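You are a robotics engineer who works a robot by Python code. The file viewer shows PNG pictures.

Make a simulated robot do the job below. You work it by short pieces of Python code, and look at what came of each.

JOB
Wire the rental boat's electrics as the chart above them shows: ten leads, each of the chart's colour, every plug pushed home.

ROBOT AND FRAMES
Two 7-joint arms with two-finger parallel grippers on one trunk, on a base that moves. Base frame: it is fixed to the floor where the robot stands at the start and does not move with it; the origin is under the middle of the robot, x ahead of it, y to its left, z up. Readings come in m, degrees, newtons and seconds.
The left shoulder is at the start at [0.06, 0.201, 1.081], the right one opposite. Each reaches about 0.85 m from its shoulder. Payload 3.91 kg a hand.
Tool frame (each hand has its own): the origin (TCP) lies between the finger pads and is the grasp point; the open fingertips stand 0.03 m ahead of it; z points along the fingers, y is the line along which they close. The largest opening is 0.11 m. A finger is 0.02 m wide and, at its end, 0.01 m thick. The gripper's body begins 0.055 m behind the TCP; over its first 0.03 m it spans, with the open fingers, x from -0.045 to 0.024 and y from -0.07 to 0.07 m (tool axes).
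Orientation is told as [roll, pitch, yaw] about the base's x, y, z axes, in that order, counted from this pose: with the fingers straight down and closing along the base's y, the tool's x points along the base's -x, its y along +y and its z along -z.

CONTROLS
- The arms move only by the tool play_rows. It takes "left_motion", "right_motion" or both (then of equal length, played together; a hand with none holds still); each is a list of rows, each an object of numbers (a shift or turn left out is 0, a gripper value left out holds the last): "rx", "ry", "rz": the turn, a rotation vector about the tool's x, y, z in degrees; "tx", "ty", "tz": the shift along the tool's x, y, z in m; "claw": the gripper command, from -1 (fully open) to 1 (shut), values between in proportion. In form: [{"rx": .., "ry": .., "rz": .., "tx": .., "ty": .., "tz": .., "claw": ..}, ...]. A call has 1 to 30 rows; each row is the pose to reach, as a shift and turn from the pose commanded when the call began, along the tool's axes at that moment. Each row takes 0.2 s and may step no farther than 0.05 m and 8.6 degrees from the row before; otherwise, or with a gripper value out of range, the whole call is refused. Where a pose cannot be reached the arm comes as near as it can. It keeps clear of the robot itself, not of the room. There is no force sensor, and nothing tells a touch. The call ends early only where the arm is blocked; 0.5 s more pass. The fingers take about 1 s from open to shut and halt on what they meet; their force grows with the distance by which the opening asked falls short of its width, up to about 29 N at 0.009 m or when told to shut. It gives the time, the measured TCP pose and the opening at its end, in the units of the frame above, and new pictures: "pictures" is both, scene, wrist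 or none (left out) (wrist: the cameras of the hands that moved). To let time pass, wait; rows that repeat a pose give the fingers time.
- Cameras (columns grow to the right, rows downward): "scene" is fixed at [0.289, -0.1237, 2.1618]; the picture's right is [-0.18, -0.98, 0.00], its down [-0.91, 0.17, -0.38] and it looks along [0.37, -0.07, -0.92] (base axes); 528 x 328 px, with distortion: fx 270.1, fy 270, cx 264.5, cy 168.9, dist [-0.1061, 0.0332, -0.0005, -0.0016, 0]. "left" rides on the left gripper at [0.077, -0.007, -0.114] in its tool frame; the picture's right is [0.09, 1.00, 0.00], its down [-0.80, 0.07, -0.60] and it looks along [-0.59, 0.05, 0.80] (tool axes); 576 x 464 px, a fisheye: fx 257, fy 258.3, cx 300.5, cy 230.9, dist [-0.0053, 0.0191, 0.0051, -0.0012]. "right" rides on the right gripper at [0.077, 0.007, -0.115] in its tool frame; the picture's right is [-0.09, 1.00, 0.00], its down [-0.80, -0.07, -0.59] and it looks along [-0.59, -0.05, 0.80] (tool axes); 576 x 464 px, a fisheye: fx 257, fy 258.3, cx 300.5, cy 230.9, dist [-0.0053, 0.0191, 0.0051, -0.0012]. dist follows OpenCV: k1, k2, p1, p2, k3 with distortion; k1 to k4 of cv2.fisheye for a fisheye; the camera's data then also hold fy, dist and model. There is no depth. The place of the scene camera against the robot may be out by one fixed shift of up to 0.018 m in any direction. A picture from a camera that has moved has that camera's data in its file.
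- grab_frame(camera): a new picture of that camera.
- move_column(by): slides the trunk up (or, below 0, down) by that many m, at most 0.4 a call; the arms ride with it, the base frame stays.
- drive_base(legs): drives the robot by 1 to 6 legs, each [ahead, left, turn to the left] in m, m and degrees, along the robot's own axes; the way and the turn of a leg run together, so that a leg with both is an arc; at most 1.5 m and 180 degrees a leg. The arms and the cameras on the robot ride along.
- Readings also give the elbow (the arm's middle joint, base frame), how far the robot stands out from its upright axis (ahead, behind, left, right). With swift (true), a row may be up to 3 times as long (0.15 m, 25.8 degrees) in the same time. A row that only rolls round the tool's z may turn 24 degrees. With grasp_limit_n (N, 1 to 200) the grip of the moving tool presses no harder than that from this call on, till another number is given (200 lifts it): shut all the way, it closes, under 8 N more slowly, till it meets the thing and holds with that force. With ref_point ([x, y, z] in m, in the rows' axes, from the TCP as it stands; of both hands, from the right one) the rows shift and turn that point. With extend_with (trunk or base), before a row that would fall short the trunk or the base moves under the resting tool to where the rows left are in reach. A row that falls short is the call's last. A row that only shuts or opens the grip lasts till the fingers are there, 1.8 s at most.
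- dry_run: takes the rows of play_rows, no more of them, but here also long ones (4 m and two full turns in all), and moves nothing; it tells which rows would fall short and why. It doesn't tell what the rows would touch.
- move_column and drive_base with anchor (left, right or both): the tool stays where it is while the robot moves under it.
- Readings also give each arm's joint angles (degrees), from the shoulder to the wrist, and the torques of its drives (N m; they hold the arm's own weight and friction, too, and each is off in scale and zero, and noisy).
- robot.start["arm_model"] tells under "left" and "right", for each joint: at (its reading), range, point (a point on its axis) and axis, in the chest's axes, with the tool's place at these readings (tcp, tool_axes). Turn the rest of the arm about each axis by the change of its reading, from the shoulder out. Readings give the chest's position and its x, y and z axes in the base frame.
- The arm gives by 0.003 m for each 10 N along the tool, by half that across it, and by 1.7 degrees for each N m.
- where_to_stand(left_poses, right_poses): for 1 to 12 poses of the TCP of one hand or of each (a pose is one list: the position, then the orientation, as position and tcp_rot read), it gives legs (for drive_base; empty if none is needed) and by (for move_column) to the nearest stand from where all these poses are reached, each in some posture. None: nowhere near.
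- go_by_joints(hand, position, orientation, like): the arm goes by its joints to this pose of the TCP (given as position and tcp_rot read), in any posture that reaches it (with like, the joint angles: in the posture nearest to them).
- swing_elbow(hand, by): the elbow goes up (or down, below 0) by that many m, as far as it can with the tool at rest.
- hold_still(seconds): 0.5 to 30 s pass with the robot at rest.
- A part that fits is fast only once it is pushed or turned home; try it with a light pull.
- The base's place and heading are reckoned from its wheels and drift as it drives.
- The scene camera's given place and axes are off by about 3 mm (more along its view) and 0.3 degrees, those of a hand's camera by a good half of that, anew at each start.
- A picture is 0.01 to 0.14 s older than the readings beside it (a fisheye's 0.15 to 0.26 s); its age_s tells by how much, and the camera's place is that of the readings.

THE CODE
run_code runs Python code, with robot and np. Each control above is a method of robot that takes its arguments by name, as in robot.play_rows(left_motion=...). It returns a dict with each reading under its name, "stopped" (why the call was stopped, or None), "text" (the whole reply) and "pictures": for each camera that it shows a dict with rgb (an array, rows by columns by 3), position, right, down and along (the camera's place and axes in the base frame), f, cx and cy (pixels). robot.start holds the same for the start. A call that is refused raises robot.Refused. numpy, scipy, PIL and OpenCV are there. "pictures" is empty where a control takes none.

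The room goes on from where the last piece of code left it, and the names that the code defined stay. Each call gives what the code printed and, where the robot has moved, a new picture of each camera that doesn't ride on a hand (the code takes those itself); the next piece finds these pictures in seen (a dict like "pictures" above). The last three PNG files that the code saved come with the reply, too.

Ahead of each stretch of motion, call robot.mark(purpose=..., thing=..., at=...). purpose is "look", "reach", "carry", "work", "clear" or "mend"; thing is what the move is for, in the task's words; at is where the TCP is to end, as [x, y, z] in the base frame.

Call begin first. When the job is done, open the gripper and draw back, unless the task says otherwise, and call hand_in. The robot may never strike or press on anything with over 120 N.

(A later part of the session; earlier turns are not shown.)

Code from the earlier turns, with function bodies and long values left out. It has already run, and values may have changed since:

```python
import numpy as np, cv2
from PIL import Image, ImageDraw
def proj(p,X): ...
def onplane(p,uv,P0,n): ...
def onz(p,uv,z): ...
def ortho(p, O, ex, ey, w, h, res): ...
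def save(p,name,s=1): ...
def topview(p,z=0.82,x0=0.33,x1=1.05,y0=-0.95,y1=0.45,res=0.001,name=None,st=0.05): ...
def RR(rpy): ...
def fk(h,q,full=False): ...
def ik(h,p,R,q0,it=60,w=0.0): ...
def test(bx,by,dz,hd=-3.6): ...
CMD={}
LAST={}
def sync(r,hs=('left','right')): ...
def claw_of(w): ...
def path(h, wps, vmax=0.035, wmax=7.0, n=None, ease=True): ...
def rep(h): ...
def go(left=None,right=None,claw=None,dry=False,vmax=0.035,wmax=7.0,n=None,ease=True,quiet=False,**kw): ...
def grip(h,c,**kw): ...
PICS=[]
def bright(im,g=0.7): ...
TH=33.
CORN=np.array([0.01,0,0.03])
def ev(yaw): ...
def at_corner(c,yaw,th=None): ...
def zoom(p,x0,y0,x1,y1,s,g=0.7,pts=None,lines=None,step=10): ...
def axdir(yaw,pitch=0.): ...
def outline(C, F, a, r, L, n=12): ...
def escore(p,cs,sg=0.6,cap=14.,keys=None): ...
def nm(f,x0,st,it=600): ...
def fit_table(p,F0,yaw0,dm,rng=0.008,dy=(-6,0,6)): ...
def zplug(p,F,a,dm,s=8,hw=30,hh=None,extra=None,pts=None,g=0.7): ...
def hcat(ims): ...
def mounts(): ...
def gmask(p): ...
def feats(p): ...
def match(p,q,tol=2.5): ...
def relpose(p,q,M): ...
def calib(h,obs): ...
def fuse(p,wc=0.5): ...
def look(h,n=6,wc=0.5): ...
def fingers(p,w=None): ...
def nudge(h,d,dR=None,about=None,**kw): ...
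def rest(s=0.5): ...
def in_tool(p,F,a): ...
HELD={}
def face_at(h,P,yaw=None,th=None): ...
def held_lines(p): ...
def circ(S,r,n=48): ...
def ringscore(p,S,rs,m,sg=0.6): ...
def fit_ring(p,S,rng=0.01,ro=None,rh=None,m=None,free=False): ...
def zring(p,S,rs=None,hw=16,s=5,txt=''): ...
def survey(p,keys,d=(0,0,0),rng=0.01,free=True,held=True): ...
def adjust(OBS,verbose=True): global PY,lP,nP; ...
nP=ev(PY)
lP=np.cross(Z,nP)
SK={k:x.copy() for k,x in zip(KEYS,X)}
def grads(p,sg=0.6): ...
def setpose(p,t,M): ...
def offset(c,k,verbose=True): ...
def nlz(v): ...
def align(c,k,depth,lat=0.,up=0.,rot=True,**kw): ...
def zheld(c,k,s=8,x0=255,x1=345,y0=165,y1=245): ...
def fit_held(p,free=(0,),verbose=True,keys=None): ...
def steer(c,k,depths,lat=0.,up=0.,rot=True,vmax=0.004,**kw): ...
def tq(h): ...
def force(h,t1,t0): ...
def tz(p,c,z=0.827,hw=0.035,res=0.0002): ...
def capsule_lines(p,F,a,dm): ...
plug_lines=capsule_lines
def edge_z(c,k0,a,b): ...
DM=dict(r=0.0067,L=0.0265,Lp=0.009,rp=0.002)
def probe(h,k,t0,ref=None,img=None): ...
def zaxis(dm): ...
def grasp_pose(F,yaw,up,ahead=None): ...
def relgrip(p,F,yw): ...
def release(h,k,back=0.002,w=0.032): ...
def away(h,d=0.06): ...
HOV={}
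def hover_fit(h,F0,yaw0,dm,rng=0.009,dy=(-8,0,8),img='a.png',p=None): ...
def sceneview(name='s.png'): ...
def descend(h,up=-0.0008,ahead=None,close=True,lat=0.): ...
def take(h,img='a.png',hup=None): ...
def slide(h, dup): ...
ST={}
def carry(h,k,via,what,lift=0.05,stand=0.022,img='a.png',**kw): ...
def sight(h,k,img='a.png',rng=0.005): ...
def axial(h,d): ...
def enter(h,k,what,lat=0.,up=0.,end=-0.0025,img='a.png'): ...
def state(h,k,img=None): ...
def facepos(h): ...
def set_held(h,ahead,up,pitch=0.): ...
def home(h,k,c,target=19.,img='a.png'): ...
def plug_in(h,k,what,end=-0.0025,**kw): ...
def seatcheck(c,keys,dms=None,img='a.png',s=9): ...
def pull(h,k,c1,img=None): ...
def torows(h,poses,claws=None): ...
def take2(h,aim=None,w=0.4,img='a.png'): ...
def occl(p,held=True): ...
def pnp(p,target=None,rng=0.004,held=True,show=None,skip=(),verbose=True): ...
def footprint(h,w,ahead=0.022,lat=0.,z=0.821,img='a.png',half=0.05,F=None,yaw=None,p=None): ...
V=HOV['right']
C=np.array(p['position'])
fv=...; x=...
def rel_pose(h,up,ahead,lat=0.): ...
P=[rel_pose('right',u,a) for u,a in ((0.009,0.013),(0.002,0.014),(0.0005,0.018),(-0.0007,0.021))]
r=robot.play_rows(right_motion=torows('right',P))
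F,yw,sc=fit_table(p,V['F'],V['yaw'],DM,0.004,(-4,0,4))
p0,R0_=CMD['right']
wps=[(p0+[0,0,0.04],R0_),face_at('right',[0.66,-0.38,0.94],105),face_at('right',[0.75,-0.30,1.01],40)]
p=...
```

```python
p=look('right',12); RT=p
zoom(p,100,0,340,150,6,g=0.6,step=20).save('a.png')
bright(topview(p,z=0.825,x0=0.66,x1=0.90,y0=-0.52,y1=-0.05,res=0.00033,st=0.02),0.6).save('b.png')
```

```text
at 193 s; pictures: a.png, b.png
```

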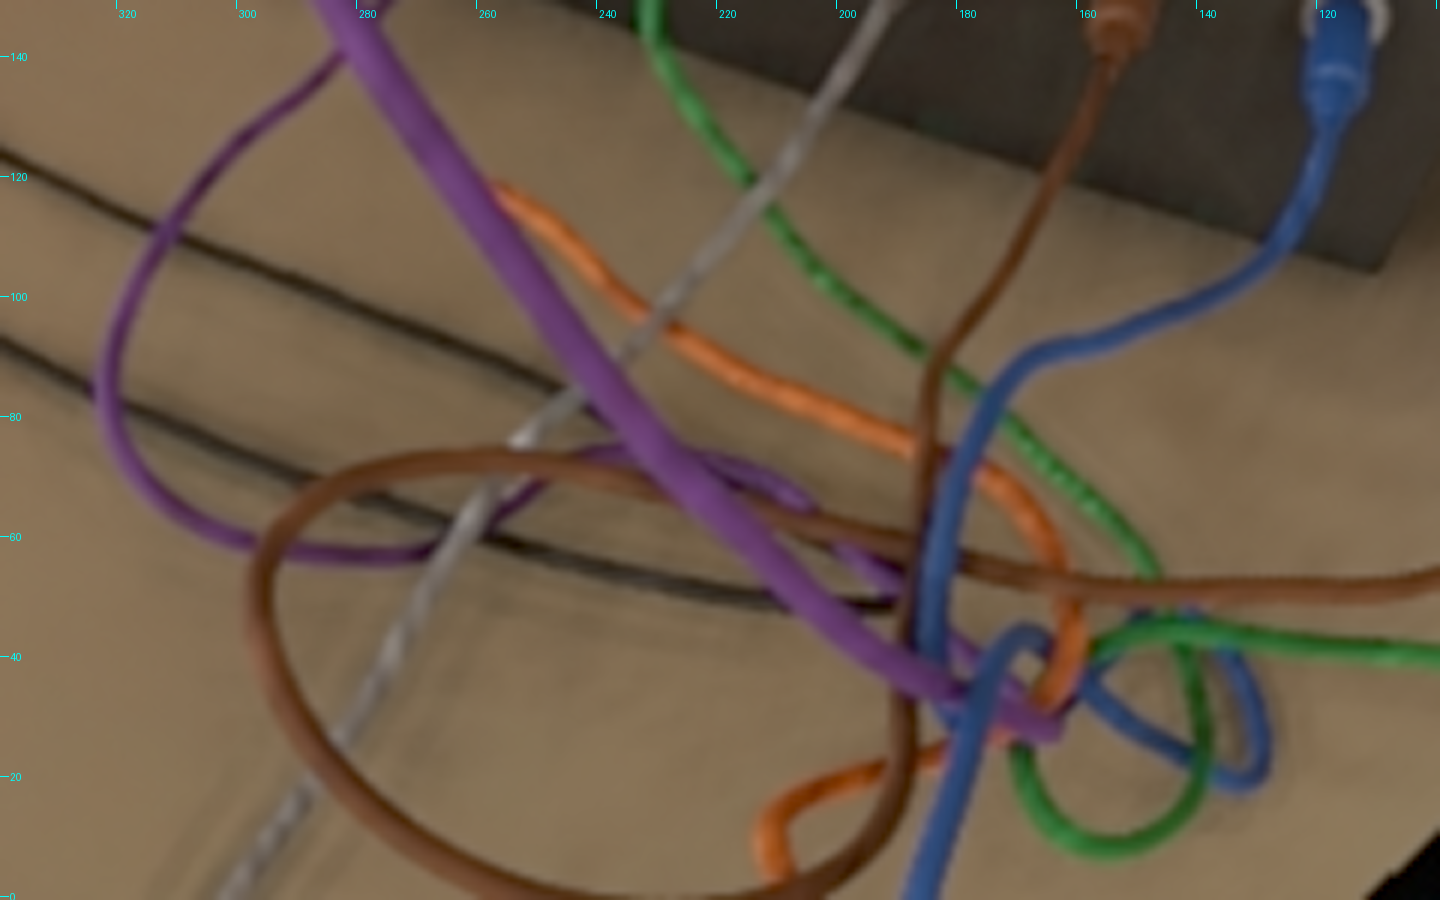

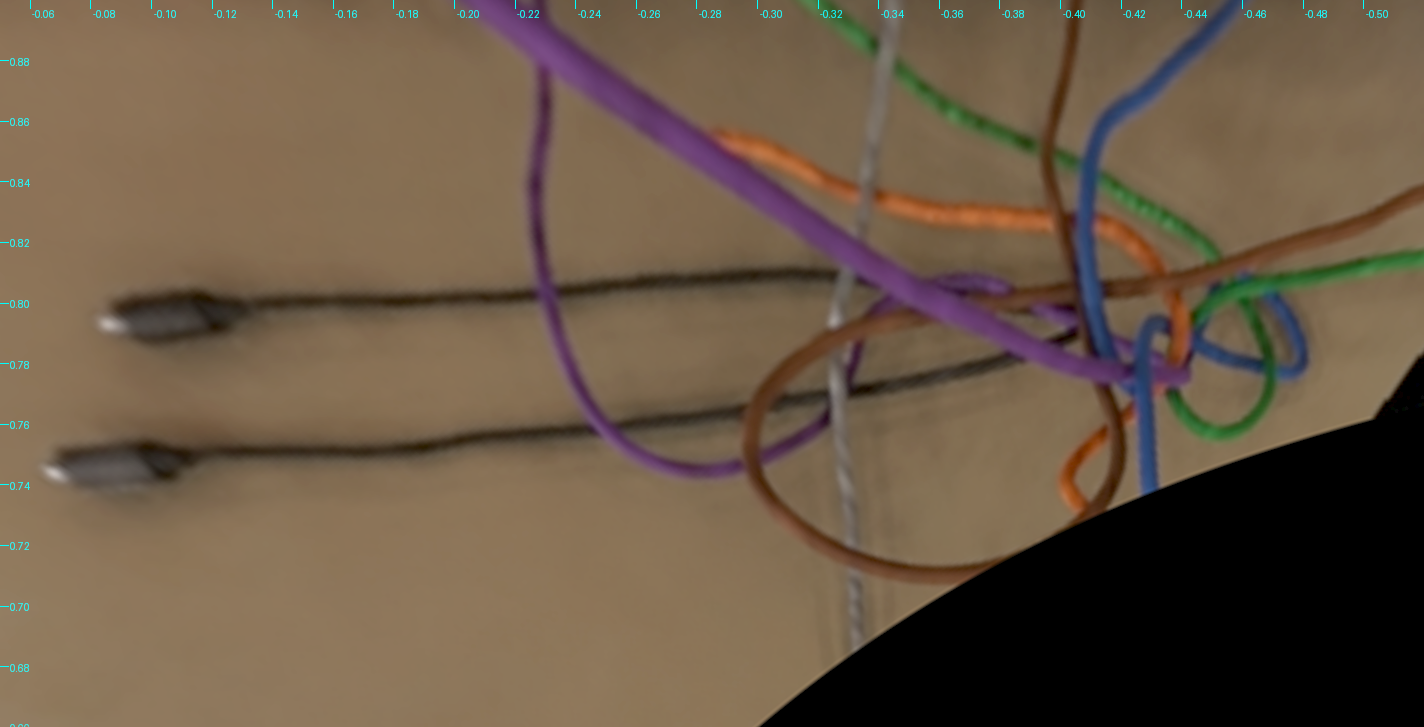

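```python
set_held('right',0.0225,0.0041,0)
c=carry('right','fiR',[(0.84,-0.24,1.06,5)],'purple lead, second plug, to the fish finder POWER',lift=0,stand=0.025,vmax=0.025)
print(tq('right')); sceneview()
```

```text
10 rows: every row is in reach
right t=195.9 [ 0.8781 -0.2227  1.095 ] [ -0.3 -33.   -2.8] err mm [-1.3  0.4  0.8] w 0.0126 q [-33.2, 68.8, -24.9, 29.4, -10.6, 61.9, 28.4] el [0.4738, -0.3313, 1.2564] stop None
pnp d [-3.1  1.5  1.1] [-0.13  0.08 -0.12] sd [0.2 0.1 0.1] batL(0.0,0.1) batR(-0.1,-0.1) swI(-0.1,0.1) swO(0.2,0.1) fP(0.0,0.0) puck(0.1,-0.0) fiL(-0.0,-0.1) fiR(0.1,0.0) stern(-0.2,0.0) horn(0.2,0.0) bow(0.1,0.0) f5(0.1,0.4) f6(-0.1,-0.3) f4(-0.0,0.1) f3(-0.1,-0.4) bilge(-0.2,-0.1) f2(0.0,-0.1) f1(-0.1,-0.4)
face-socket (in,left,up) mm [-25.07   0.46   1.38] yaw,pitch [ 0.15 -0.09]
held fit (0, 1) [-0.11 -0.21] sc 0.96 (from 0.95)
held fit (0, 1, 3) [-1.63 -0.18 -1.76] sc 0.98 (from 0.95)
[ -6.5  -19.73  -0.52  -6.92  -0.23  -0.72   0.05]
at 197 s; pictures: scene, a.png, s.png
```

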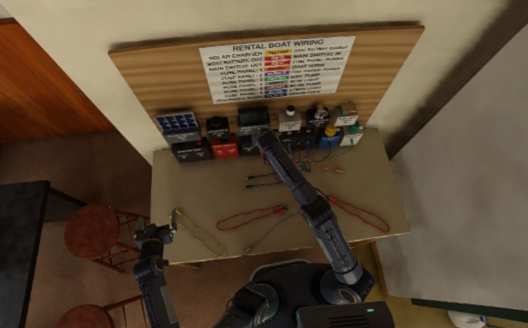

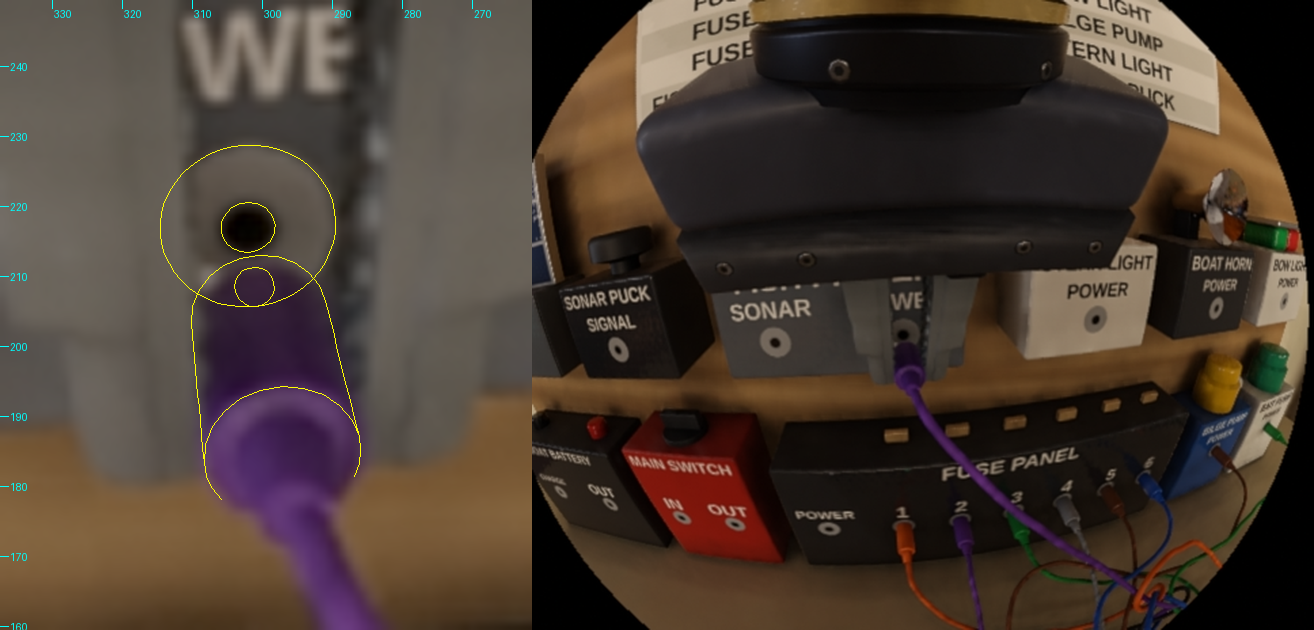

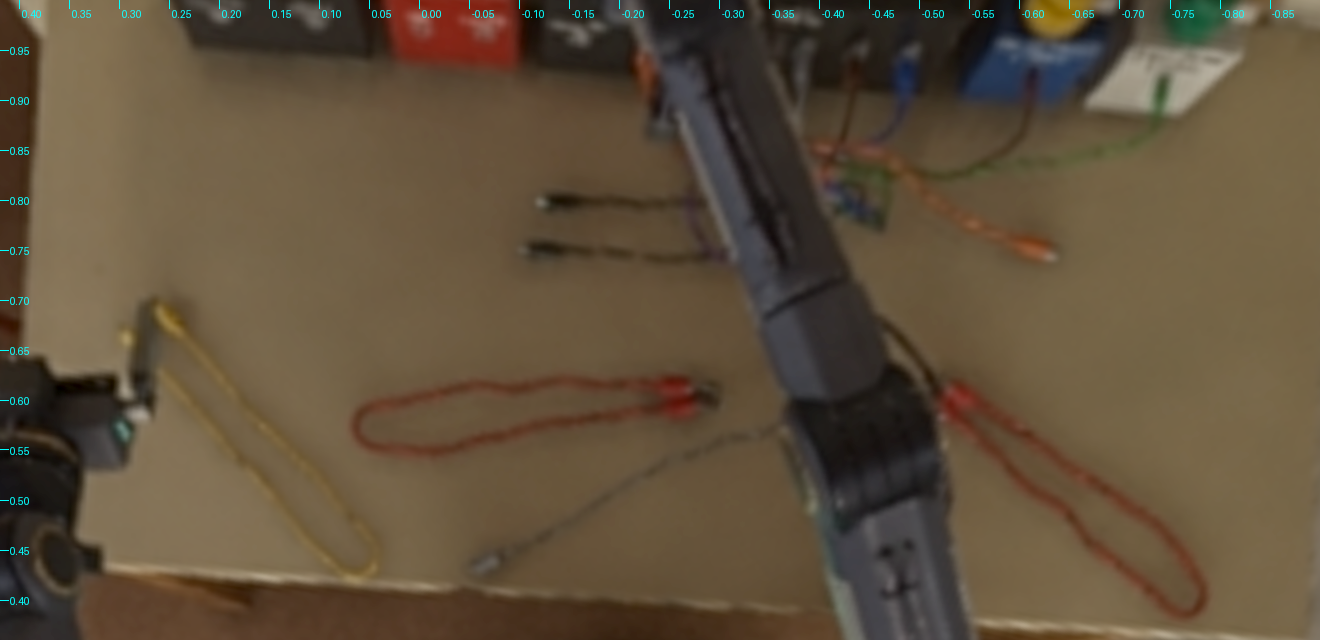

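```python
set_held('right',0.0217,0.0038,-1.5); offset(ST['right']['c'],'fiR')
p,R=CMD['right']; d=go(right=[(p+0.036*nP,R)],dry=True)
q=LAST['r']['right_joint angles']; cp=np.array(LAST['r']['chest position']); print(cp,LAST['r']['trunk travel left (down, up)'])
for dz in (0,0.05): print(ik('right',p+0.034*nP-cp-[0,0,dz],R,q,it=8))
```

```text
face-socket (in,left,up) mm [-25.87   0.46   1.08] yaw,pitch [ 0.14 -1.59]
3 rows: right hand would fall short: row 2, 3 (row 2: joint 4 at its end (1 is at the shoulder); short by 0.005 m and 0.0 degrees; the last pose is in reach with the trunk moved by 0.05 m; with extend_with the robot looks for a place from which the rows are in reach)
[ 0.1527 -0.2525  1.0856] [-0.525, 0.065]
(array([-23.8336,  86.1074, -23.12  ,   2.    ,  -8.8604,  81.0723,  23.626 ]), np.float64(0.1007082048387848), np.float64(0.0))
(array([-25.1492,  83.954 , -23.5039,   4.6778,  -9.2124,  69.524 ,  26.012 ]), np.float64(2.2279778225004134e-05), np.float64(2.6778336761451866))
at 197 s; pictures: scene
```

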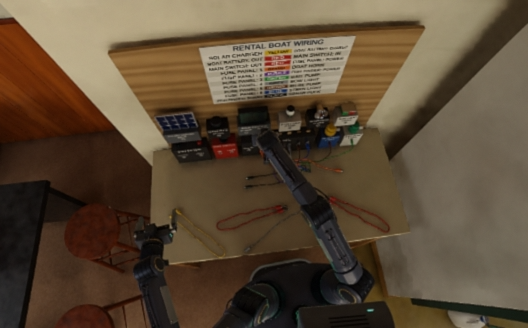

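```python
plugs={'yel':(0.69,0.28,38),'black':(0.76,-0.11,92),'grey':(0.44,-0.06,112),'red1':(0.61,-0.25,-92),'blue':(0.65,-0.45,186),'orange':(0.76,-0.61,-100),'red2':(0.61,-0.52,42)}
socks={k:(SK[k][1],SK[k][2]) for k in ('batL','batR','swI','swO','fP','solar','puck','fiL','fiR','stern','horn','bow')}
def px(y): return 0.926+0.055*(y+0.3)+0.008
test(0.21,-0.17,0.04,0)
```

```text
yel     | l e=0.000 m= 44 [ -7  61 -53 108 -36 -21  63] el[0.56 0.05 1.29] | r e=0.107 m=  0 [-61 118  27   2 -47  56  20] el[ 0.41 -0.07  1.06]
black   | l e=0.000 m= 26 [-44  92 -47  56   4  67 119] el[ 0.51 -0.19  1.19] | r e=0.000 m= 41 [  8  77  32  72 -30  38 -66] el[ 0.59 -0.44  1.18]
grey    | l e=0.000 m= 31 [-82  86 -46 121  41  45 120] el[ 0.32 -0.27  1.26] | r e=0.000 m= 29 [-26  66   8 123 -68  -9 -13] el[ 0.55 -0.29  1.3 ]
red1    | l e=0.000 m= 47 [  3  67  25 105 -50  13 -36] el[0.58 0.09 1.24] | r e=0.000 m= 31 [-66  87 -50  96  19  48 114] el[ 0.4  -0.09  1.24]
blue    | l e=0.249 m=  0 [-31 118 -46   2  57 104 172] el[ 0.53 -0.16  1.03] | r e=0.000 m= 13 [  34   72   42   74  -60   93 -159] el[ 0.54 -0.57  1.16]
orange  | l e=0.407 m=  0 [-57 118  39   2 -17 100 -79] el[ 0.43 -0.26  1.06] | r e=0.000 m= 47 [ -5  71 -41  69 -21  45 106] el[ 0.59 -0.38  1.23]
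red2    | l e=0.202 m=  0 [-58 118 -19   2 -26 115  99] el[ 0.43 -0.26  1.06] | r e=0.000 m= 38 [ 71  45  32 114  -9  13 -87] el[ 0.35 -0.67  1.27]
batL    | l e=0.000 m= 53 [ 19  62   5  55 -19  27 -13] el[0.55 0.18 1.24] | r e=0.593 m=  0 [-52 118   6   2 -52 115 -28] el[ 0.45 -0.1   1.05]
batR    | l e=0.000 m= 57 [  9  61   0  64 -28  22   4] el[0.56 0.13 1.26] | r e=0.326 m=  0 [-44 118  14   2 -45  81  26] el[ 0.49 -0.12  1.04]
swI     | l e=0.000 m= 55 [ -4  63  -6  67 -34  20  23] el[0.57 0.06 1.27] | r e=0.091 m=  0 [-33 109  11   2 -49  64  41] el[ 0.54 -0.17  1.08]
swO     | l e=0.000 m= 52 [-12  66  -9  66 -37  21  32] el[0.57 0.02 1.27] | r e=0.000 m= 30 [-27  88   3  32 -51  48  55] el[ 0.57 -0.23  1.18]
fP      | l e=0.000 m= 46 [-21  72 -10  60 -39  26  42] el[ 0.57 -0.04  1.26] | r e=0.000 m= 42 [-20  76   1  54 -56  37  60] el[ 0.58 -0.29  1.24]
solar   | l e=0.000 m= 53 [  6  47  -2  55 -14  44  -9] el[0.51 0.13 1.33] | r e=0.546 m=  0 [-47 118   5   2 -46 115   6] el[ 0.47 -0.11  1.05]
puck    | l e=0.000 m= 60 [-12  49  -5  62 -25  41  15] el[0.52 0.06 1.35] | r e=0.094 m=  0 [-36  94   9   2 -44  79  34] el[ 0.54 -0.18  1.17]
fiL     | l e=0.000 m= 53 [-24  57  -6  55 -30  46  29] el[ 0.53 -0.01  1.34] | r e=0.000 m= 45 [-24  63   6  47 -46  56  46] el[ 0.54 -0.31  1.31]
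fiR     | l e=0.000 m= 43 [-31  64  -7  45 -30  51  34] el[ 0.53 -0.06  1.31] | r e=0.000 m= 57 [-16  54   7  59 -48  50  43] el[ 0.53 -0.37  1.33]
stern   | l e=0.068 m=  0 [-37  93  -5   2 -28  77  31] el[ 0.54 -0.17  1.18] | r e=0.000 m= 66 [ -3  45   9  68 -45  44  32] el[ 0.51 -0.44  1.35]
horn    | l e=0.454 m=  0 [-43 114  -8   2 -29 110  22] el[ 0.5  -0.21  1.07] | r e=0.000 m= 65 [ 11  41   9  67 -33  41  11] el[ 0.48 -0.5   1.35]
bow     | l e=0.609 m=  0 [-43 118  -8   2 -30 115  -4] el[ 0.49 -0.21  1.04] | r e=0.000 m= 52 [ 24  43   9  54 -18  46 -13] el[ 0.48 -0.54  1.32]
at 197 s; pictures: none, as the robot has not moved
```

```python
robot.mark(purpose='carry',thing='purple lead, second plug, to the fish finder POWER',at=CMD['right'][0].tolist())
r=robot.drive_base(legs=[[0.06,0.08,0]],anchor='right'); print(r['stopped'],r['robot x, y, heading'],r['right_position'])
r=robot.move_column(by=0.04,anchor='right'); print(r['stopped'],r['right_position'])
r=rest(); print(r['text']); sync(r)
c=sight('right','fiR',rng=0.007)
```

```text
None [0.2082, -0.173, 0.3] [0.8766, -0.2202, 1.0957]
None [0.876, -0.2195, 1.0944]
time: 201.4
left_position: [0.6085, 0.3004, 1.2593]
left_tcp_rot: [-0.4, -57.7, 3.7]
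left_grip_width: 0.1097
left_joint angles: [-33.0, -29.3, -48.1, 105.7, -24.5, 33.5, -19.3]
left_joint torques: [-0.15, 5.27, 4.03, -4.92, 0.19, -0.88, 0.12]
left_elbow: [0.1285, 0.2129, 1.3669]
right_position: [0.8761, -0.2194, 1.0949]
right_tcp_rot: [-0.2, -32.7, -3.2]
right_grip_width: 0.0126
right_joint angles: [-36.5, 51.7, -28.0, 68.1, -13.7, 40.0, 29.2]
right_joint torques: [-5.69, -15.84, -0.36, -6.61, -0.16, -0.67, 0.04]
right_elbow: [0.483, -0.2943, 1.3701]
trunk travel left (down, up): [-0.565, 0.025]
robot x, y, heading: [0.2081, -0.1731, 0.3]
stands out: [0.692, 0.287, 0.542, 0.297]
chest position: [0.2121, -0.1701, 1.1248]
chest axes: [[1.0, 0.0014, -0.0014], [-0.0014, 1.0, -0.0011], [0.0014, 0.0012, 1.0]]
pnp d [-2.4 -1.3  0.7] [-0.02  0.18 -0.12] sd [0.2 0.1 0.1] batL(-0.0,0.1) batR(-0.0,-0.1) swI(-0.1,0.0) swO(0.1,-0.0) fP(0.1,0.1) puck(0.0,0.0) fiL(0.0,-0.0) fiR(-0.0,-0.2) stern(-0.5,0.1) horn(0.1,-0.0) bow(0.0,0.0) f5(-0.1,-0.0) f6(-0.0,0.1) f4(-0.1,0.1) f3(0.1,-0.1) f2(0.1,-0.0) f1(0.1,-0.2)
face-socket (in,left,up) mm [-27.07   0.44   0.89] yaw,pitch [-0.3 -2. ]
held fit (0, 1) [-0.23 -0.11] sc 0.95 (from 0.94)
held fit (0, 1, 3) [-0.42 -0.1  -0.25] sc 0.95 (from 0.94)
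at 202 s; pictures: scene, a.png
```

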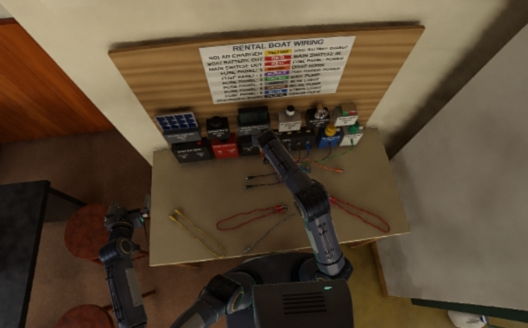

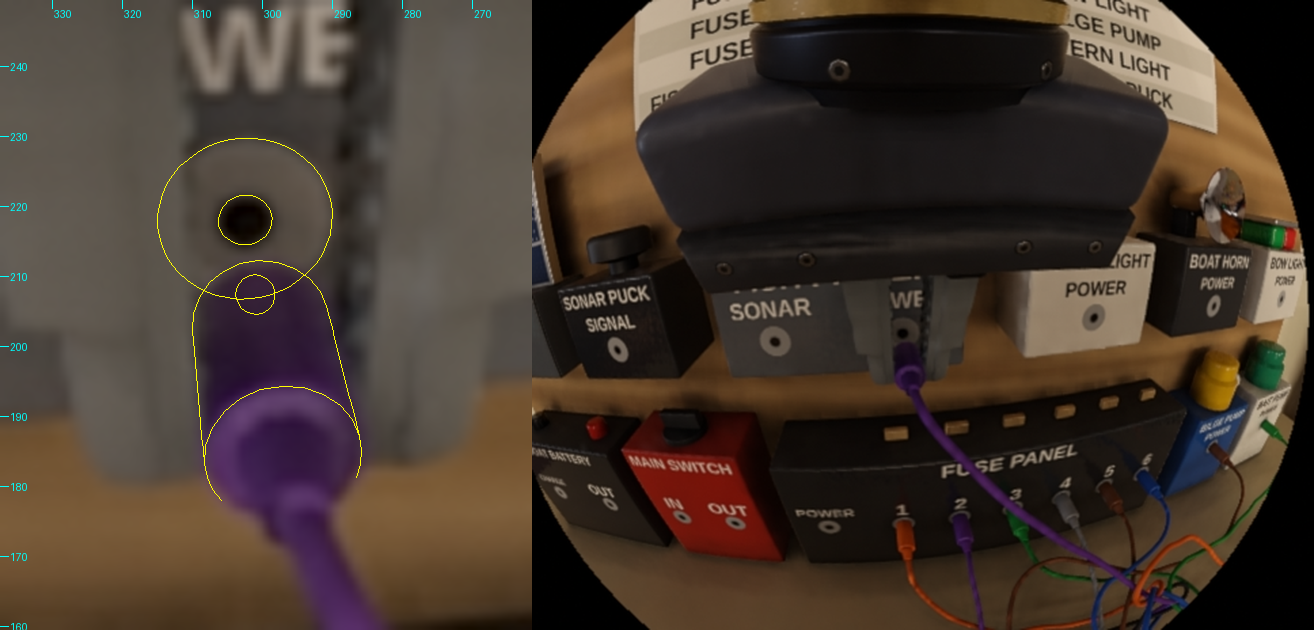

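```python
c=plug_in('right','fiR','purple lead, second plug, into the fish finder POWER')
```

```text
right t=203.7 [ 0.8979 -0.2218  1.0929] [ -0.  -34.3  -2.7] err mm [-1.8 -0.5 -0.1] w 0.0126 q [-34.0, 54.2, -27.0, 63.5, -13.4, 39.6, 27.6] el [0.4981, -0.2947, 1.3604] stop None
face-socket [-4.53  0.06 -0.3 ] ang [ 0.24 -0.4 ] force [5.4 0.1 1. ] n 15 slip [-0.06 -0.11]
face-socket [ 1.51  0.13 -0.7 ] ang [ 0.23 -0.87] force [15.2  0.4 -0.7] n 15 slip [-0.38 -0.61]
seat gap by the picture -0.05 mm
face-socket [ 1.33  0.16 -0.7 ] ang [0.08 0.26] force [-2.8  0.6 -0.3] n 15 slip [-0.34 -0.72]
moved under the pull -0.17 mm
at 208 s; pictures: scene, a.png
```

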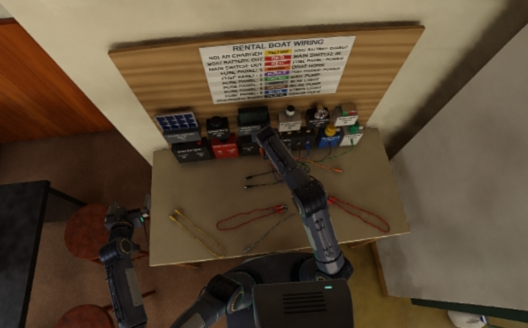

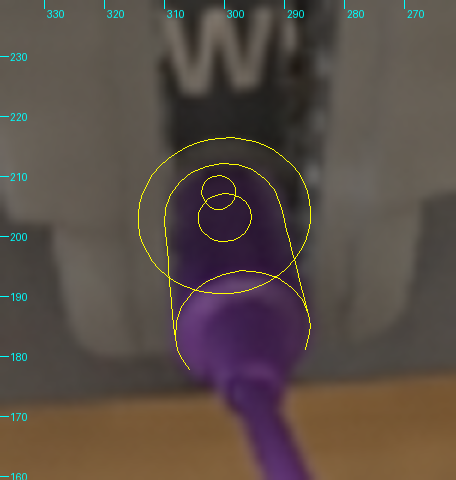

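```python
robot.mark(purpose='clear',thing='purple lead, second plug',at=away('right')[0].tolist())
release('right','fiR',back=0.001,w=0.028)
v=at_corner([0.66,-0.44,0.95],80)
robot.mark(purpose='reach',thing='blue lead, second plug',at=v[0].tolist())
go(right=[away('right',0.05),at_corner([0.73,-0.33,1.06],30),v]); rest()
p=look('right'); RT=p
save(p['rgb'][:290,20:540][::-1,::-1],'a.png',2.6); sceneview()
```

```text
open 0.0284
right t=212.8 [ 0.6599 -0.4481  0.9809] [  0.1 -33.2  79.9] err mm [ 1.3 -0.3  0.3] w 0.0284 q [37.1, 30.5, 17.0, 101.1, 7.1, 49.5, -107.7] el [0.4042, -0.5713, 1.3576] stop None
at 213 s; pictures: scene, a.png, s.png
```

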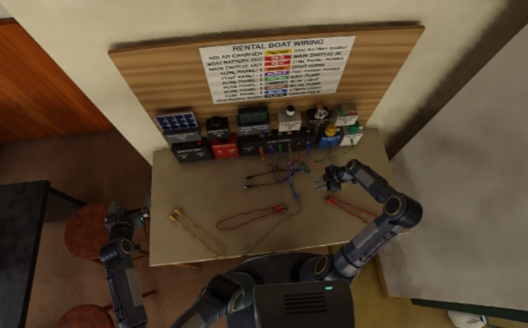

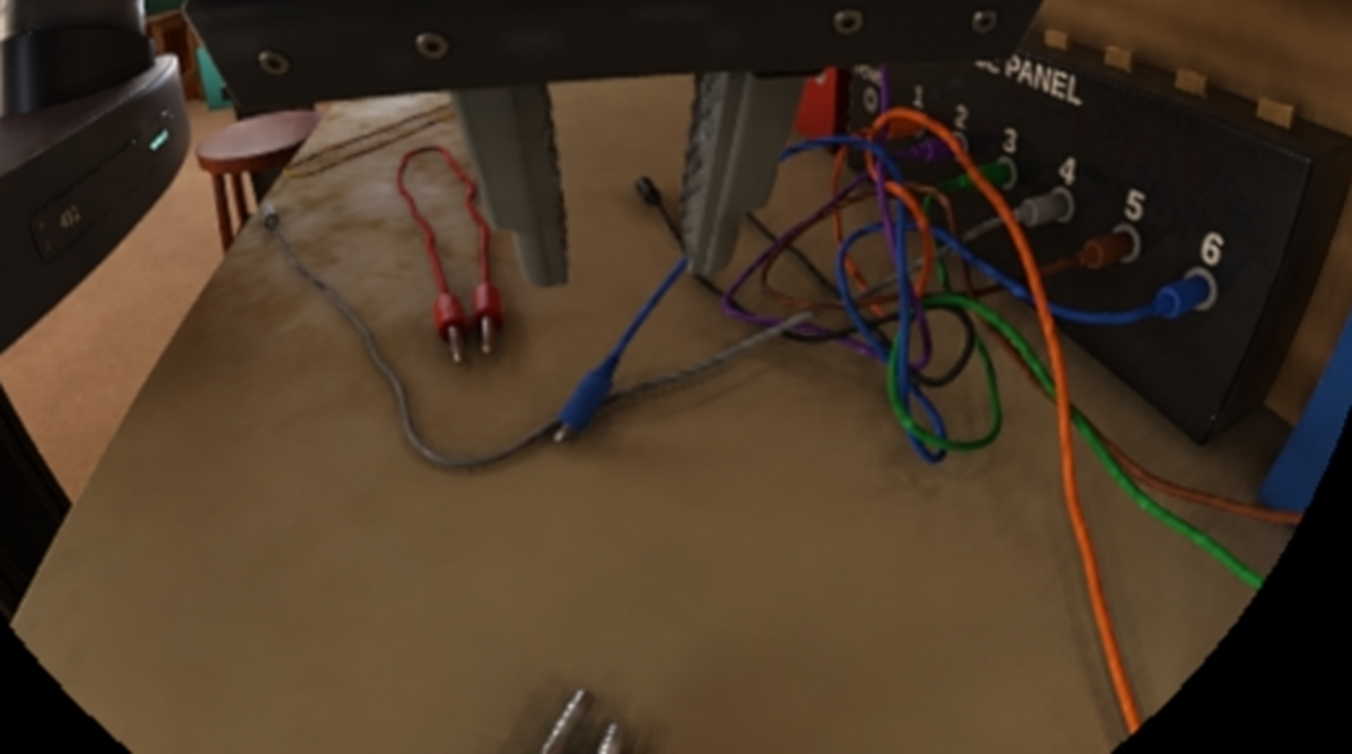

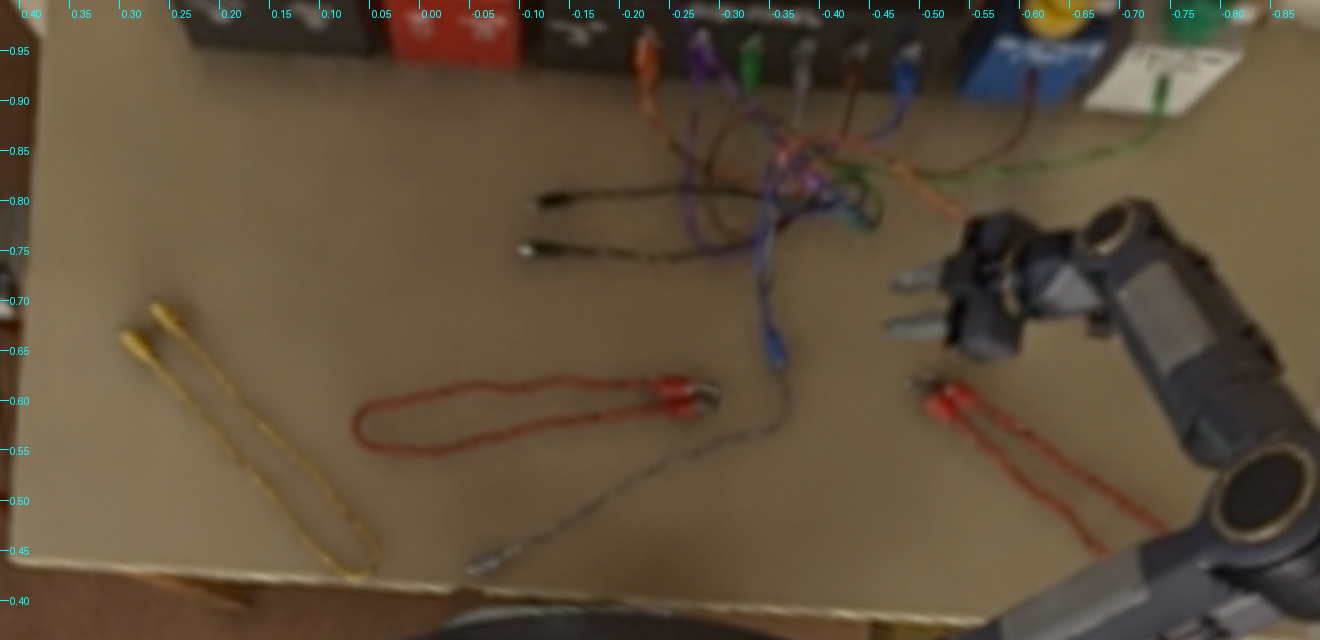

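```python
Sx=PICS[-1]
print('scene offset from the red plugs', onz(Sx,proj(Sx,[0.615,-0.258,0.823]),0.828))
def fit3d(ps,F0,yaw0,pitch0,dm,tipz=None,wy=0.,st=(.001,.001,.001,3,3)):
    def f(x):
        a=axdir(x[3],x[4]); s=np.mean([escore(p,outline(np.array(p['position']),x[:3],a,dm['r'],dm['L'])) for p in ps])
        if tipz is not None: s-=0.02*((x[2]+a[2]*(dm['Lp']-dm['rp'])-tipz)/0.001)**2
        return -(s-wy*((x[3]-yaw0)/5)**2)
    x,v=nm(f,[*F0,yaw0,pitch0],st,1500); x,v=nm(f,x,np.array(st)/2,1500); return x,-v
def h26(u,v): return (540-(u+.5)/2.6-.5,290-(v+.5)/2.6-.5)
tip=onz(RT,h26(560,438),0.8203); print(tip)
best=[]
for yw in (185,195,205):
    for pt in (-25,-35,-45):
        x,s=fit3d([RT],tip-axdir(yw,pt)*0.007,yw,pt,DM,tipz=0.8203,wy=0.02); best.append((s,x)); print(x,round(s,3))
x=max(best,key=lambda t:t[0])[1]
hcat([zplug(RT,x[:3],axdir(x[3],x[4]),DM,s=10,hw=30),bright(topview(Sx,z=0.835,x0=0.60,x1=0.78,y0=-0.42,y1=-0.28,res=0.0003,st=0.02))]).save('a.png')
```

```text
scene offset from the red plugs [ 0.6138 -0.2575  0.828 ]
[ 0.6459 -0.3546  0.8203]
[  0.6505  -0.3487   0.823  182.8614 -22.0216] 0.788
[  0.6505  -0.3487   0.823  182.8552 -22.026 ] 0.788
[  0.6523  -0.3513   0.8259 182.9389 -55.6224] 0.994
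[  0.6517  -0.3509   0.8253 197.0029 -47.1015] 1.0
[  0.6517  -0.3509   0.8253 197.0111 -47.1016] 1.0
[  0.6518  -0.3509   0.8253 197.0257 -47.1023] 1.0
[  0.651   -0.3509   0.8244 208.619  -36.4381] 1.031
[  0.6511  -0.3511   0.8246 206.9859 -38.6975] 1.038
[  0.6511  -0.3511   0.8246 206.9963 -38.6791] 1.038
at 213 s; pictures: a.png
```

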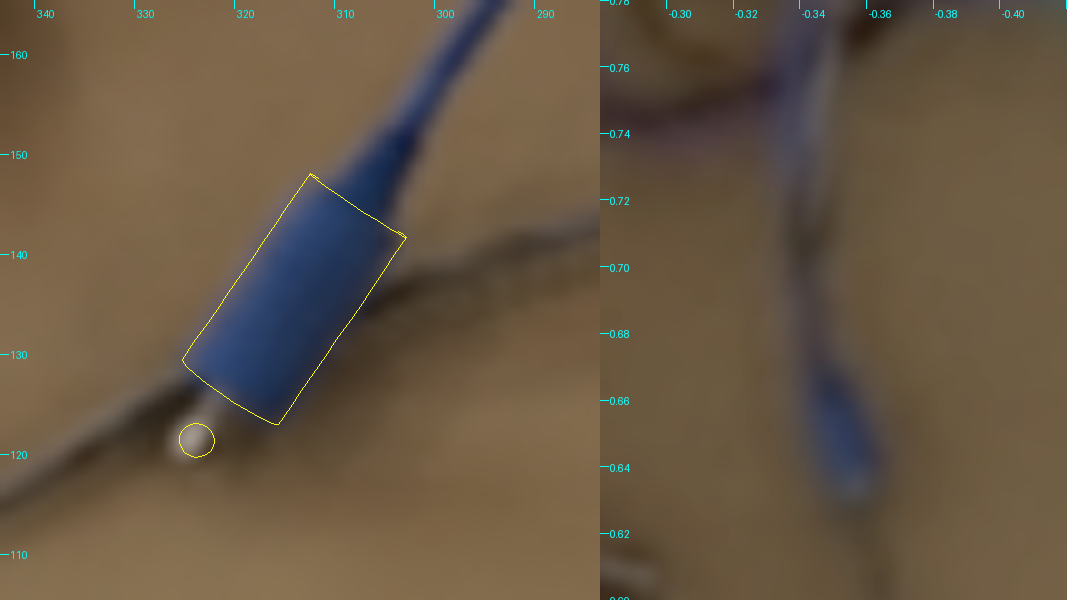

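```python
def pose3(F,yaw,pitch,ahead=0.022,up=0.0042,lift=0.):
    a=axdir(yaw,pitch); u=axdir(yaw,pitch+90); R=RR([0,-(TH+pitch),yaw]); c=np.array(F)-ahead*a-(up-lift)*u
    return c-R@CORN,R
XB=np.array([0.651,-0.351,0.8246,203,-41])
hv=pose3(XB[:3],XB[3],XB[4],lift=0.03); gp=pose3(XB[:3],XB[3],XB[4]); print(hv[0],gp[0])
d=go(right=[hv,gp],dry=True)
q=LAST['r']['right_joint angles']; cp=np.array(LAST['r']['chest position'])
for w in path('right',[hv])[::4]+[hv]:
    q,e,m=ik('right',w[0]-cp,w[1],q,it=20); print(q.round(0),round(e,4),(fk('right',q,True)[2][3]+cp).round(2))
```

```text
[ 0.6377 -0.3566  0.8868] [ 0.6559 -0.3489  0.8642]
21 rows: every row is in reach
[  42.   32.   25.  101.    0.   50. -104.] 0.0 [ 0.4  -0.58  1.35]
[  45.   37.   36.  101.  -19.   51. -111.] 0.0 [ 0.41 -0.6   1.32]
[  47.   44.   48.  104.  -41.   54. -116.] 0.0 [ 0.43 -0.62  1.29]
[  47.   51.   54.  108.  -61.   57. -123.] 0.0 [ 0.45 -0.63  1.25]
[  44.   54.   54.  113.  -77.   57. -133.] 0.0 [ 0.47 -0.62  1.24]
[  39.   54.   49.  116.  -85.   53. -139.] 0.0 [ 0.48 -0.6   1.25]
at 213 s; pictures: scene
```

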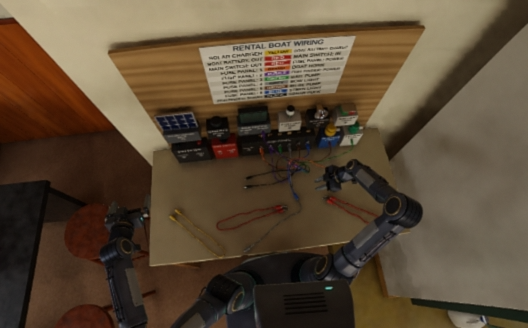

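```python
robot.mark(purpose='reach',thing='blue lead, second plug',at=hv[0].tolist())
go(right=[(hv[0]+[0,-0.02,0.03],RR([0,-5,160])),hv]); rest()
p=look('right'); HB=p
res=[fit3d([RT,p],XB[:3]+d_,XB[3],XB[4],DM) for d_ in ([0,0,0],[0,.003,0],[0,-.003,0],[.003,0,0],[-.003,0,0])]
for x,s in res: print(x,round(s,3))
x=max(res,key=lambda t:t[1])[0]
hcat([zplug(q,x[:3],axdir(x[3],x[4]),DM,s=8,hw=35,hh=40) for q in (RT,p)]+[Image.fromarray(p['rgb'][:300,160:440][::-1,::-1]).resize((597,640),Image.LANCZOS)]).save('a.png')
```

```text
right t=217.7 [ 0.6388 -0.3567  0.8879] [   0.     7.8 -156.9] err mm [ 1.1 -0.1  1.1] w 0.0284 q [11.8, 41.9, 13.1, 116.5, -63.5, 28.4, -148.4] el [0.4904, -0.5026, 1.3402] stop None
[  0.6506  -0.354    0.8264 211.4736 -35.9907] 1.119
[  0.6506  -0.354    0.8264 211.4614 -36.0015] 1.119
[  0.6507  -0.354    0.8264 211.4445 -36.0081] 1.119
[  0.6507  -0.3539   0.8264 211.1736 -36.1059] 1.119
[  0.6506  -0.354    0.8264 211.4609 -35.9879] 1.119
at 218 s; pictures: scene, a.png
```

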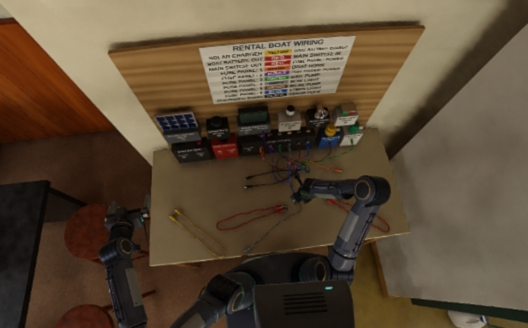

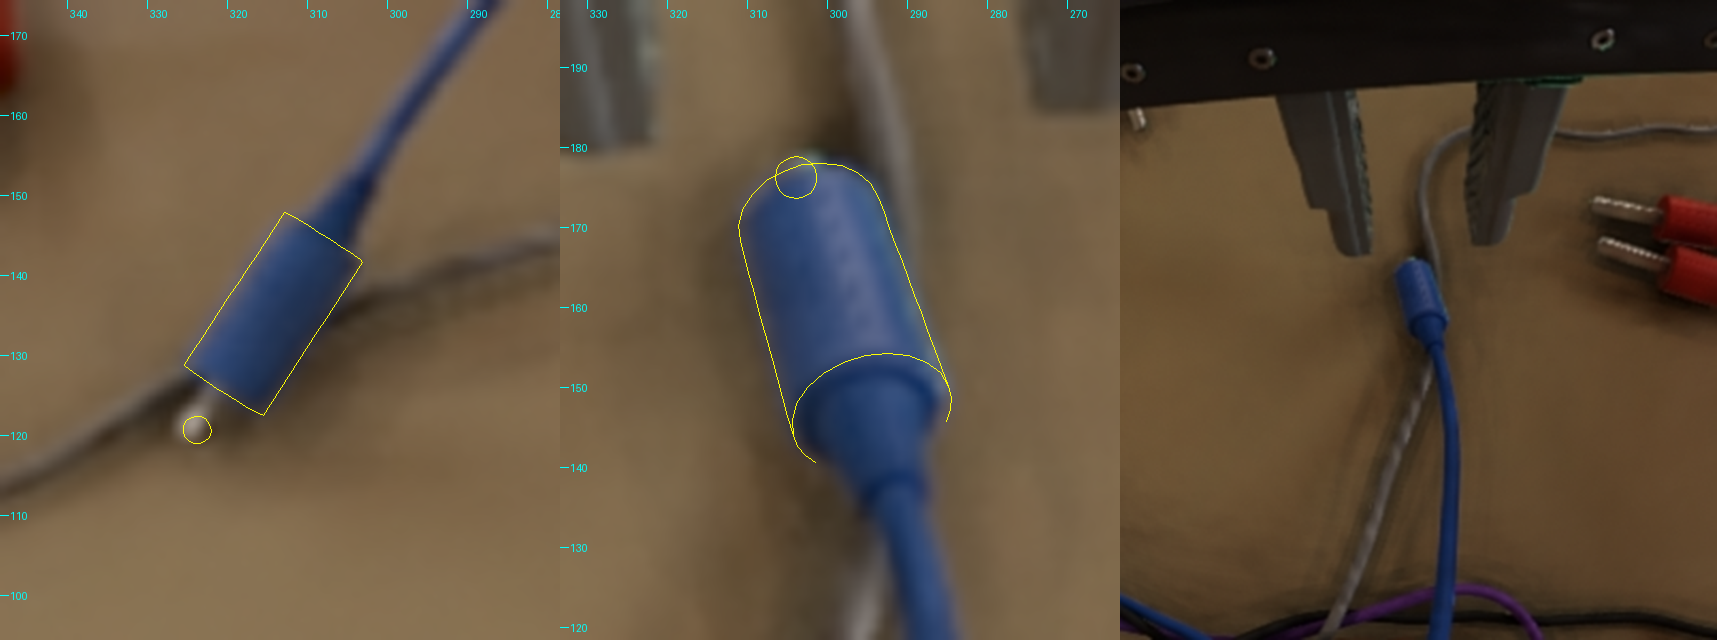

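```python
XB=x.copy()
def corrected(p,tgt):
    t,M=p['tool']; pc,Rc=p['cmd']; pt,Rt=tgt
    c=pc+Rc@CORN+(pt+Rt@CORN-t-M@CORN); Rn=Rt@M.T@Rc; return c-Rn@CORN,Rn
gp=corrected(HB,pose3(XB[:3],XB[3],XB[4],up=0.005))
robot.mark(purpose='reach',thing='blue lead, second plug',at=gp[0].tolist())
go(right=[corrected(HB,pose3(XB[:3],XB[3],XB[4],up=0.005,lift=0.015)),gp],vmax=0.015,wmax=5,ease=False)
grip('right',1.0); G=look('right')
t,M=G['tool']; B=RR([0,-TH,0]).T; Ft=M.T@(XB[:3]-t); at_=B.T@M.T@axdir(XB[3],XB[4]); print('expected',(B.T@(Ft-CORN)*1e3).round(1),np.degrees([at_[1],at_[2]]))
HELD['right']=dict(F=Ft*[1,0,1],dm=DM,th=TH,ref=G)
fit_held(G,(0,1)); fit_held(G,(1,2)); fit_held(G,(0,1,3))
zoom(G,262,160,338,235,8,lines=held_lines(G)).save('a.png')
```

```text
right t=219.4 [ 0.6587 -0.3497  0.8643] [   0.1    3.4 -148.3] err mm [ 1.1 -0.1  0.4] w 0.0284 q [13.5, 49.1, 16.5, 108.3, -60.4, 35.6, -161.2] el [0.5191, -0.506, 1.3112] stop None
right t=220.1 [ 0.6576 -0.3494  0.8658] [  -0.1    3.3 -148.3] err mm [0.  0.2 1.9] w 0.0123 q [13.5, 49.0, 16.6, 108.4, -60.3, 35.8, -161.2] el [0.5191, -0.506, 1.3112] stop None
expected [21.9  0.6  4.4] [-0.0947  0.296 ]
held fit (0, 1) [0.18 0.37] sc 0.97 (from 0.96)
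held fit (1, 2) [-0.22 -0.29] sc 0.97 (from 0.96)
held fit (0, 1, 3) [-0.03  0.31 -0.06] sc 0.97 (from 0.96)
at 220 s; pictures: scene, a.png
```

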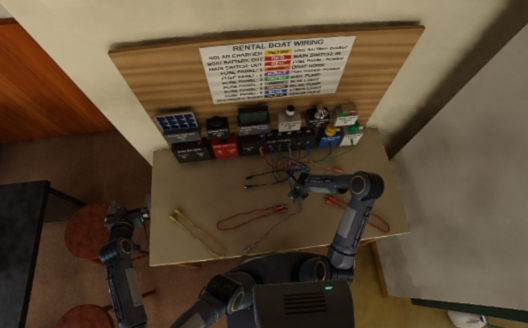

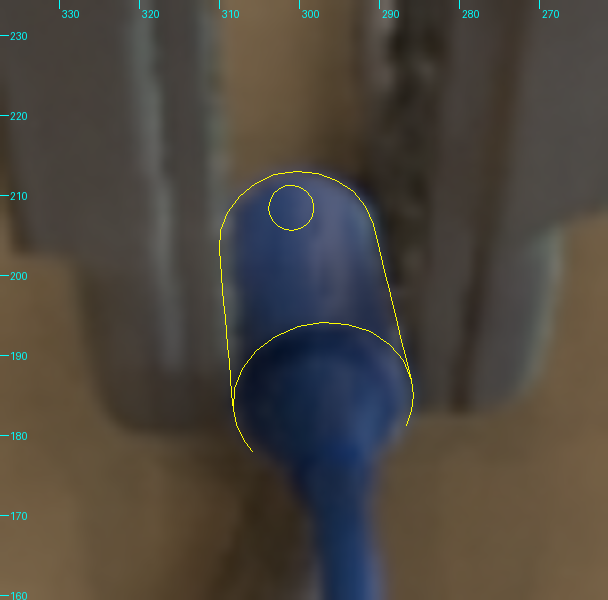

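```python
c=carry('right','stern',[(0.68,-0.365,0.99,135),(0.76,-0.37,1.055,65),(0.85,-0.353,1.07,3)],'blue lead, second plug, to the stern light',lift=0.05)
sceneview()
```

```text
36 rows: every row is in reach
right t=229.1 [ 0.8749 -0.3473  1.0931] [  0.  -33.1  -3.1] err mm [ 1. -0. -0.] w 0.0123 q [-25.8, 42.9, -28.7, 75.9, -8.1, 33.5, 12.0] el [0.4791, -0.3636, 1.3899] stop None
pnp d [-2.3 -1.1  0.9] [-0.08  0.03 -0.09] sd [0.1 0.2 0.1] swI(-0.1,-0.1) swO(0.1,0.0) fP(0.1,0.1) fiL(0.0,-0.0) stern(-1.0,0.2) horn(0.1,0.0) bow(-0.0,-0.0) f5(-0.0,-0.0) f6(-0.1,0.0) bait(0.2,0.0) fiR(-0.1,-0.1) f4(-0.0,0.3) f3(0.2,-0.1) bilge(-0.3,0.0) f2(-0.0,-0.1) f1(0.0,-0.1)
face-socket (in,left,up) mm [-21.4    0.05   0.62] yaw,pitch [-0.    0.06]
held fit (0, 1) [-0.61 -0.21] sc 1.09 (from 1.07)
held fit (0, 1, 3) [ 0.53 -0.23  1.91] sc 1.12 (from 1.07)
at 230 s; pictures: scene, a.png, s.png
```

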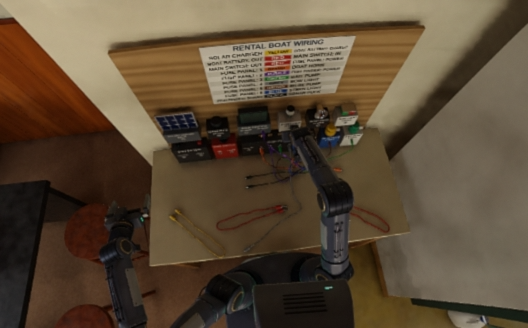

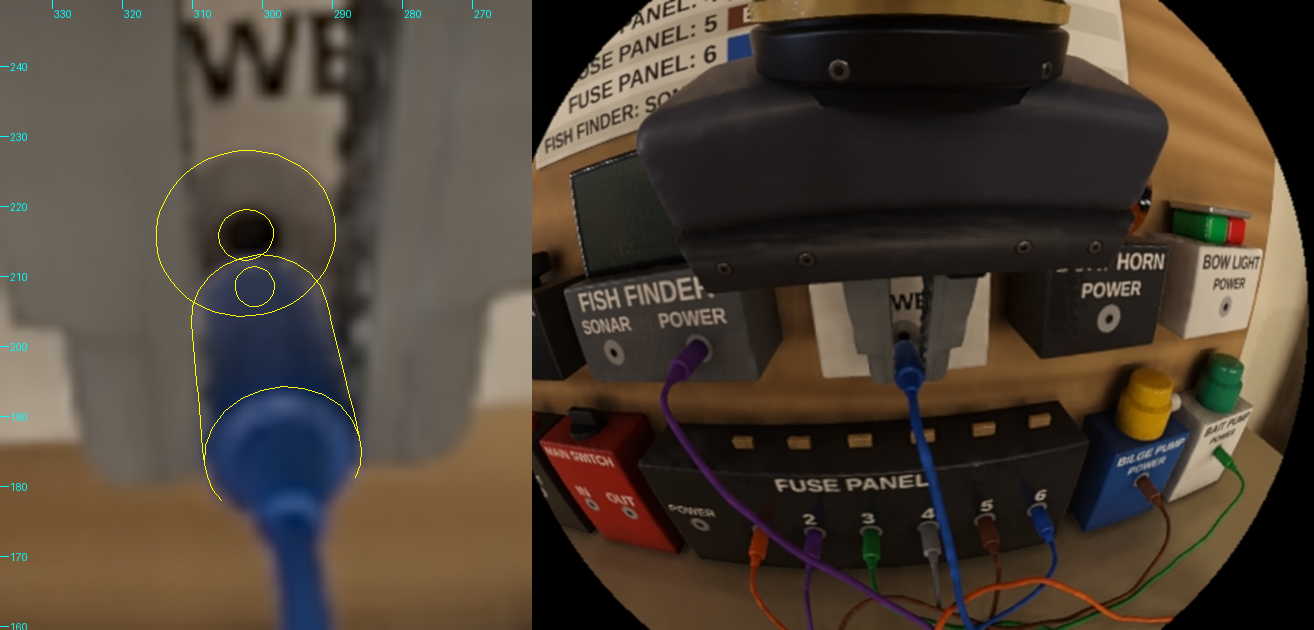

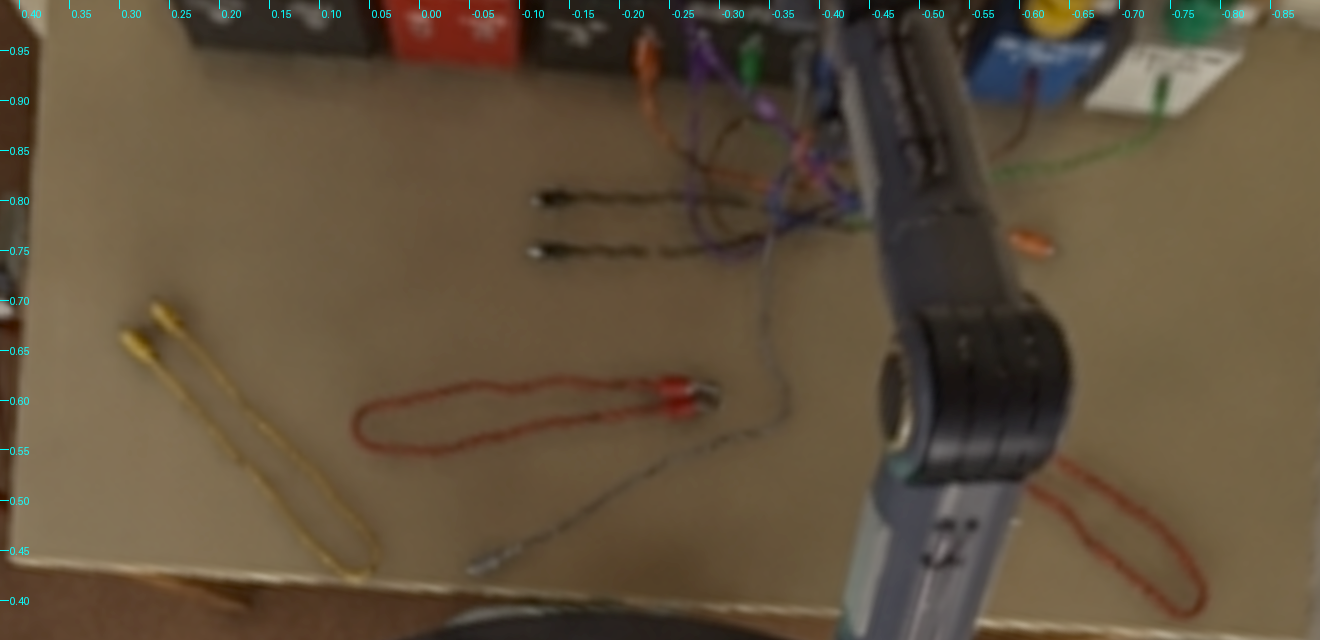

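```python
def fixsocket(h,k,w=0.8):
    c=ST[h]['c']; o=[o for o in c['obs'] if o[0]==k]
    if o:
        d=onplane(c,o[0][1],SK[k],nP)-SK[k]; print('socket off by',(d@lP*1e3).round(2),(d[2]*1e3).round(2)); SK[k]=SK[k]+w*(d@lP)*lP
fixsocket('right','stern')
set_held('right',0.0215,0.0046,1.0); offset(ST['right']['c'],'stern')
c=plug_in('right','stern','blue lead, second plug, into the stern light')
seatcheck(ST['right']['c'],['fiR','f4'],img='b.png',s=6)
```

```text
socket off by -0.76 0.12
face-socket (in,left,up) mm [-21.76   0.66   0.8 ] yaw,pitch [-0.    1.06]
right t=230.7 [ 0.8851 -0.3492  1.0939] [  0.1 -30.3  -3. ] err mm [-8.4 -0.2  1. ] w 0.0123 q [-23.2, 45.5, -26.9, 69.7, -6.8, 39.4, 10.3] el [0.4934, -0.3647, 1.3729] stop None
face-socket [-13.2   -0.25  -0.36] ang [ 0.01 -1.74] force [23.3  0.3  0. ] n 15 slip [0.04 0.11]
not sure that it is in
fiR face at -0.0 mm, sc 1.06
f4 face at -0.0 mm, sc 1.42
at 231 s; pictures: scene, a.png, b.png
```

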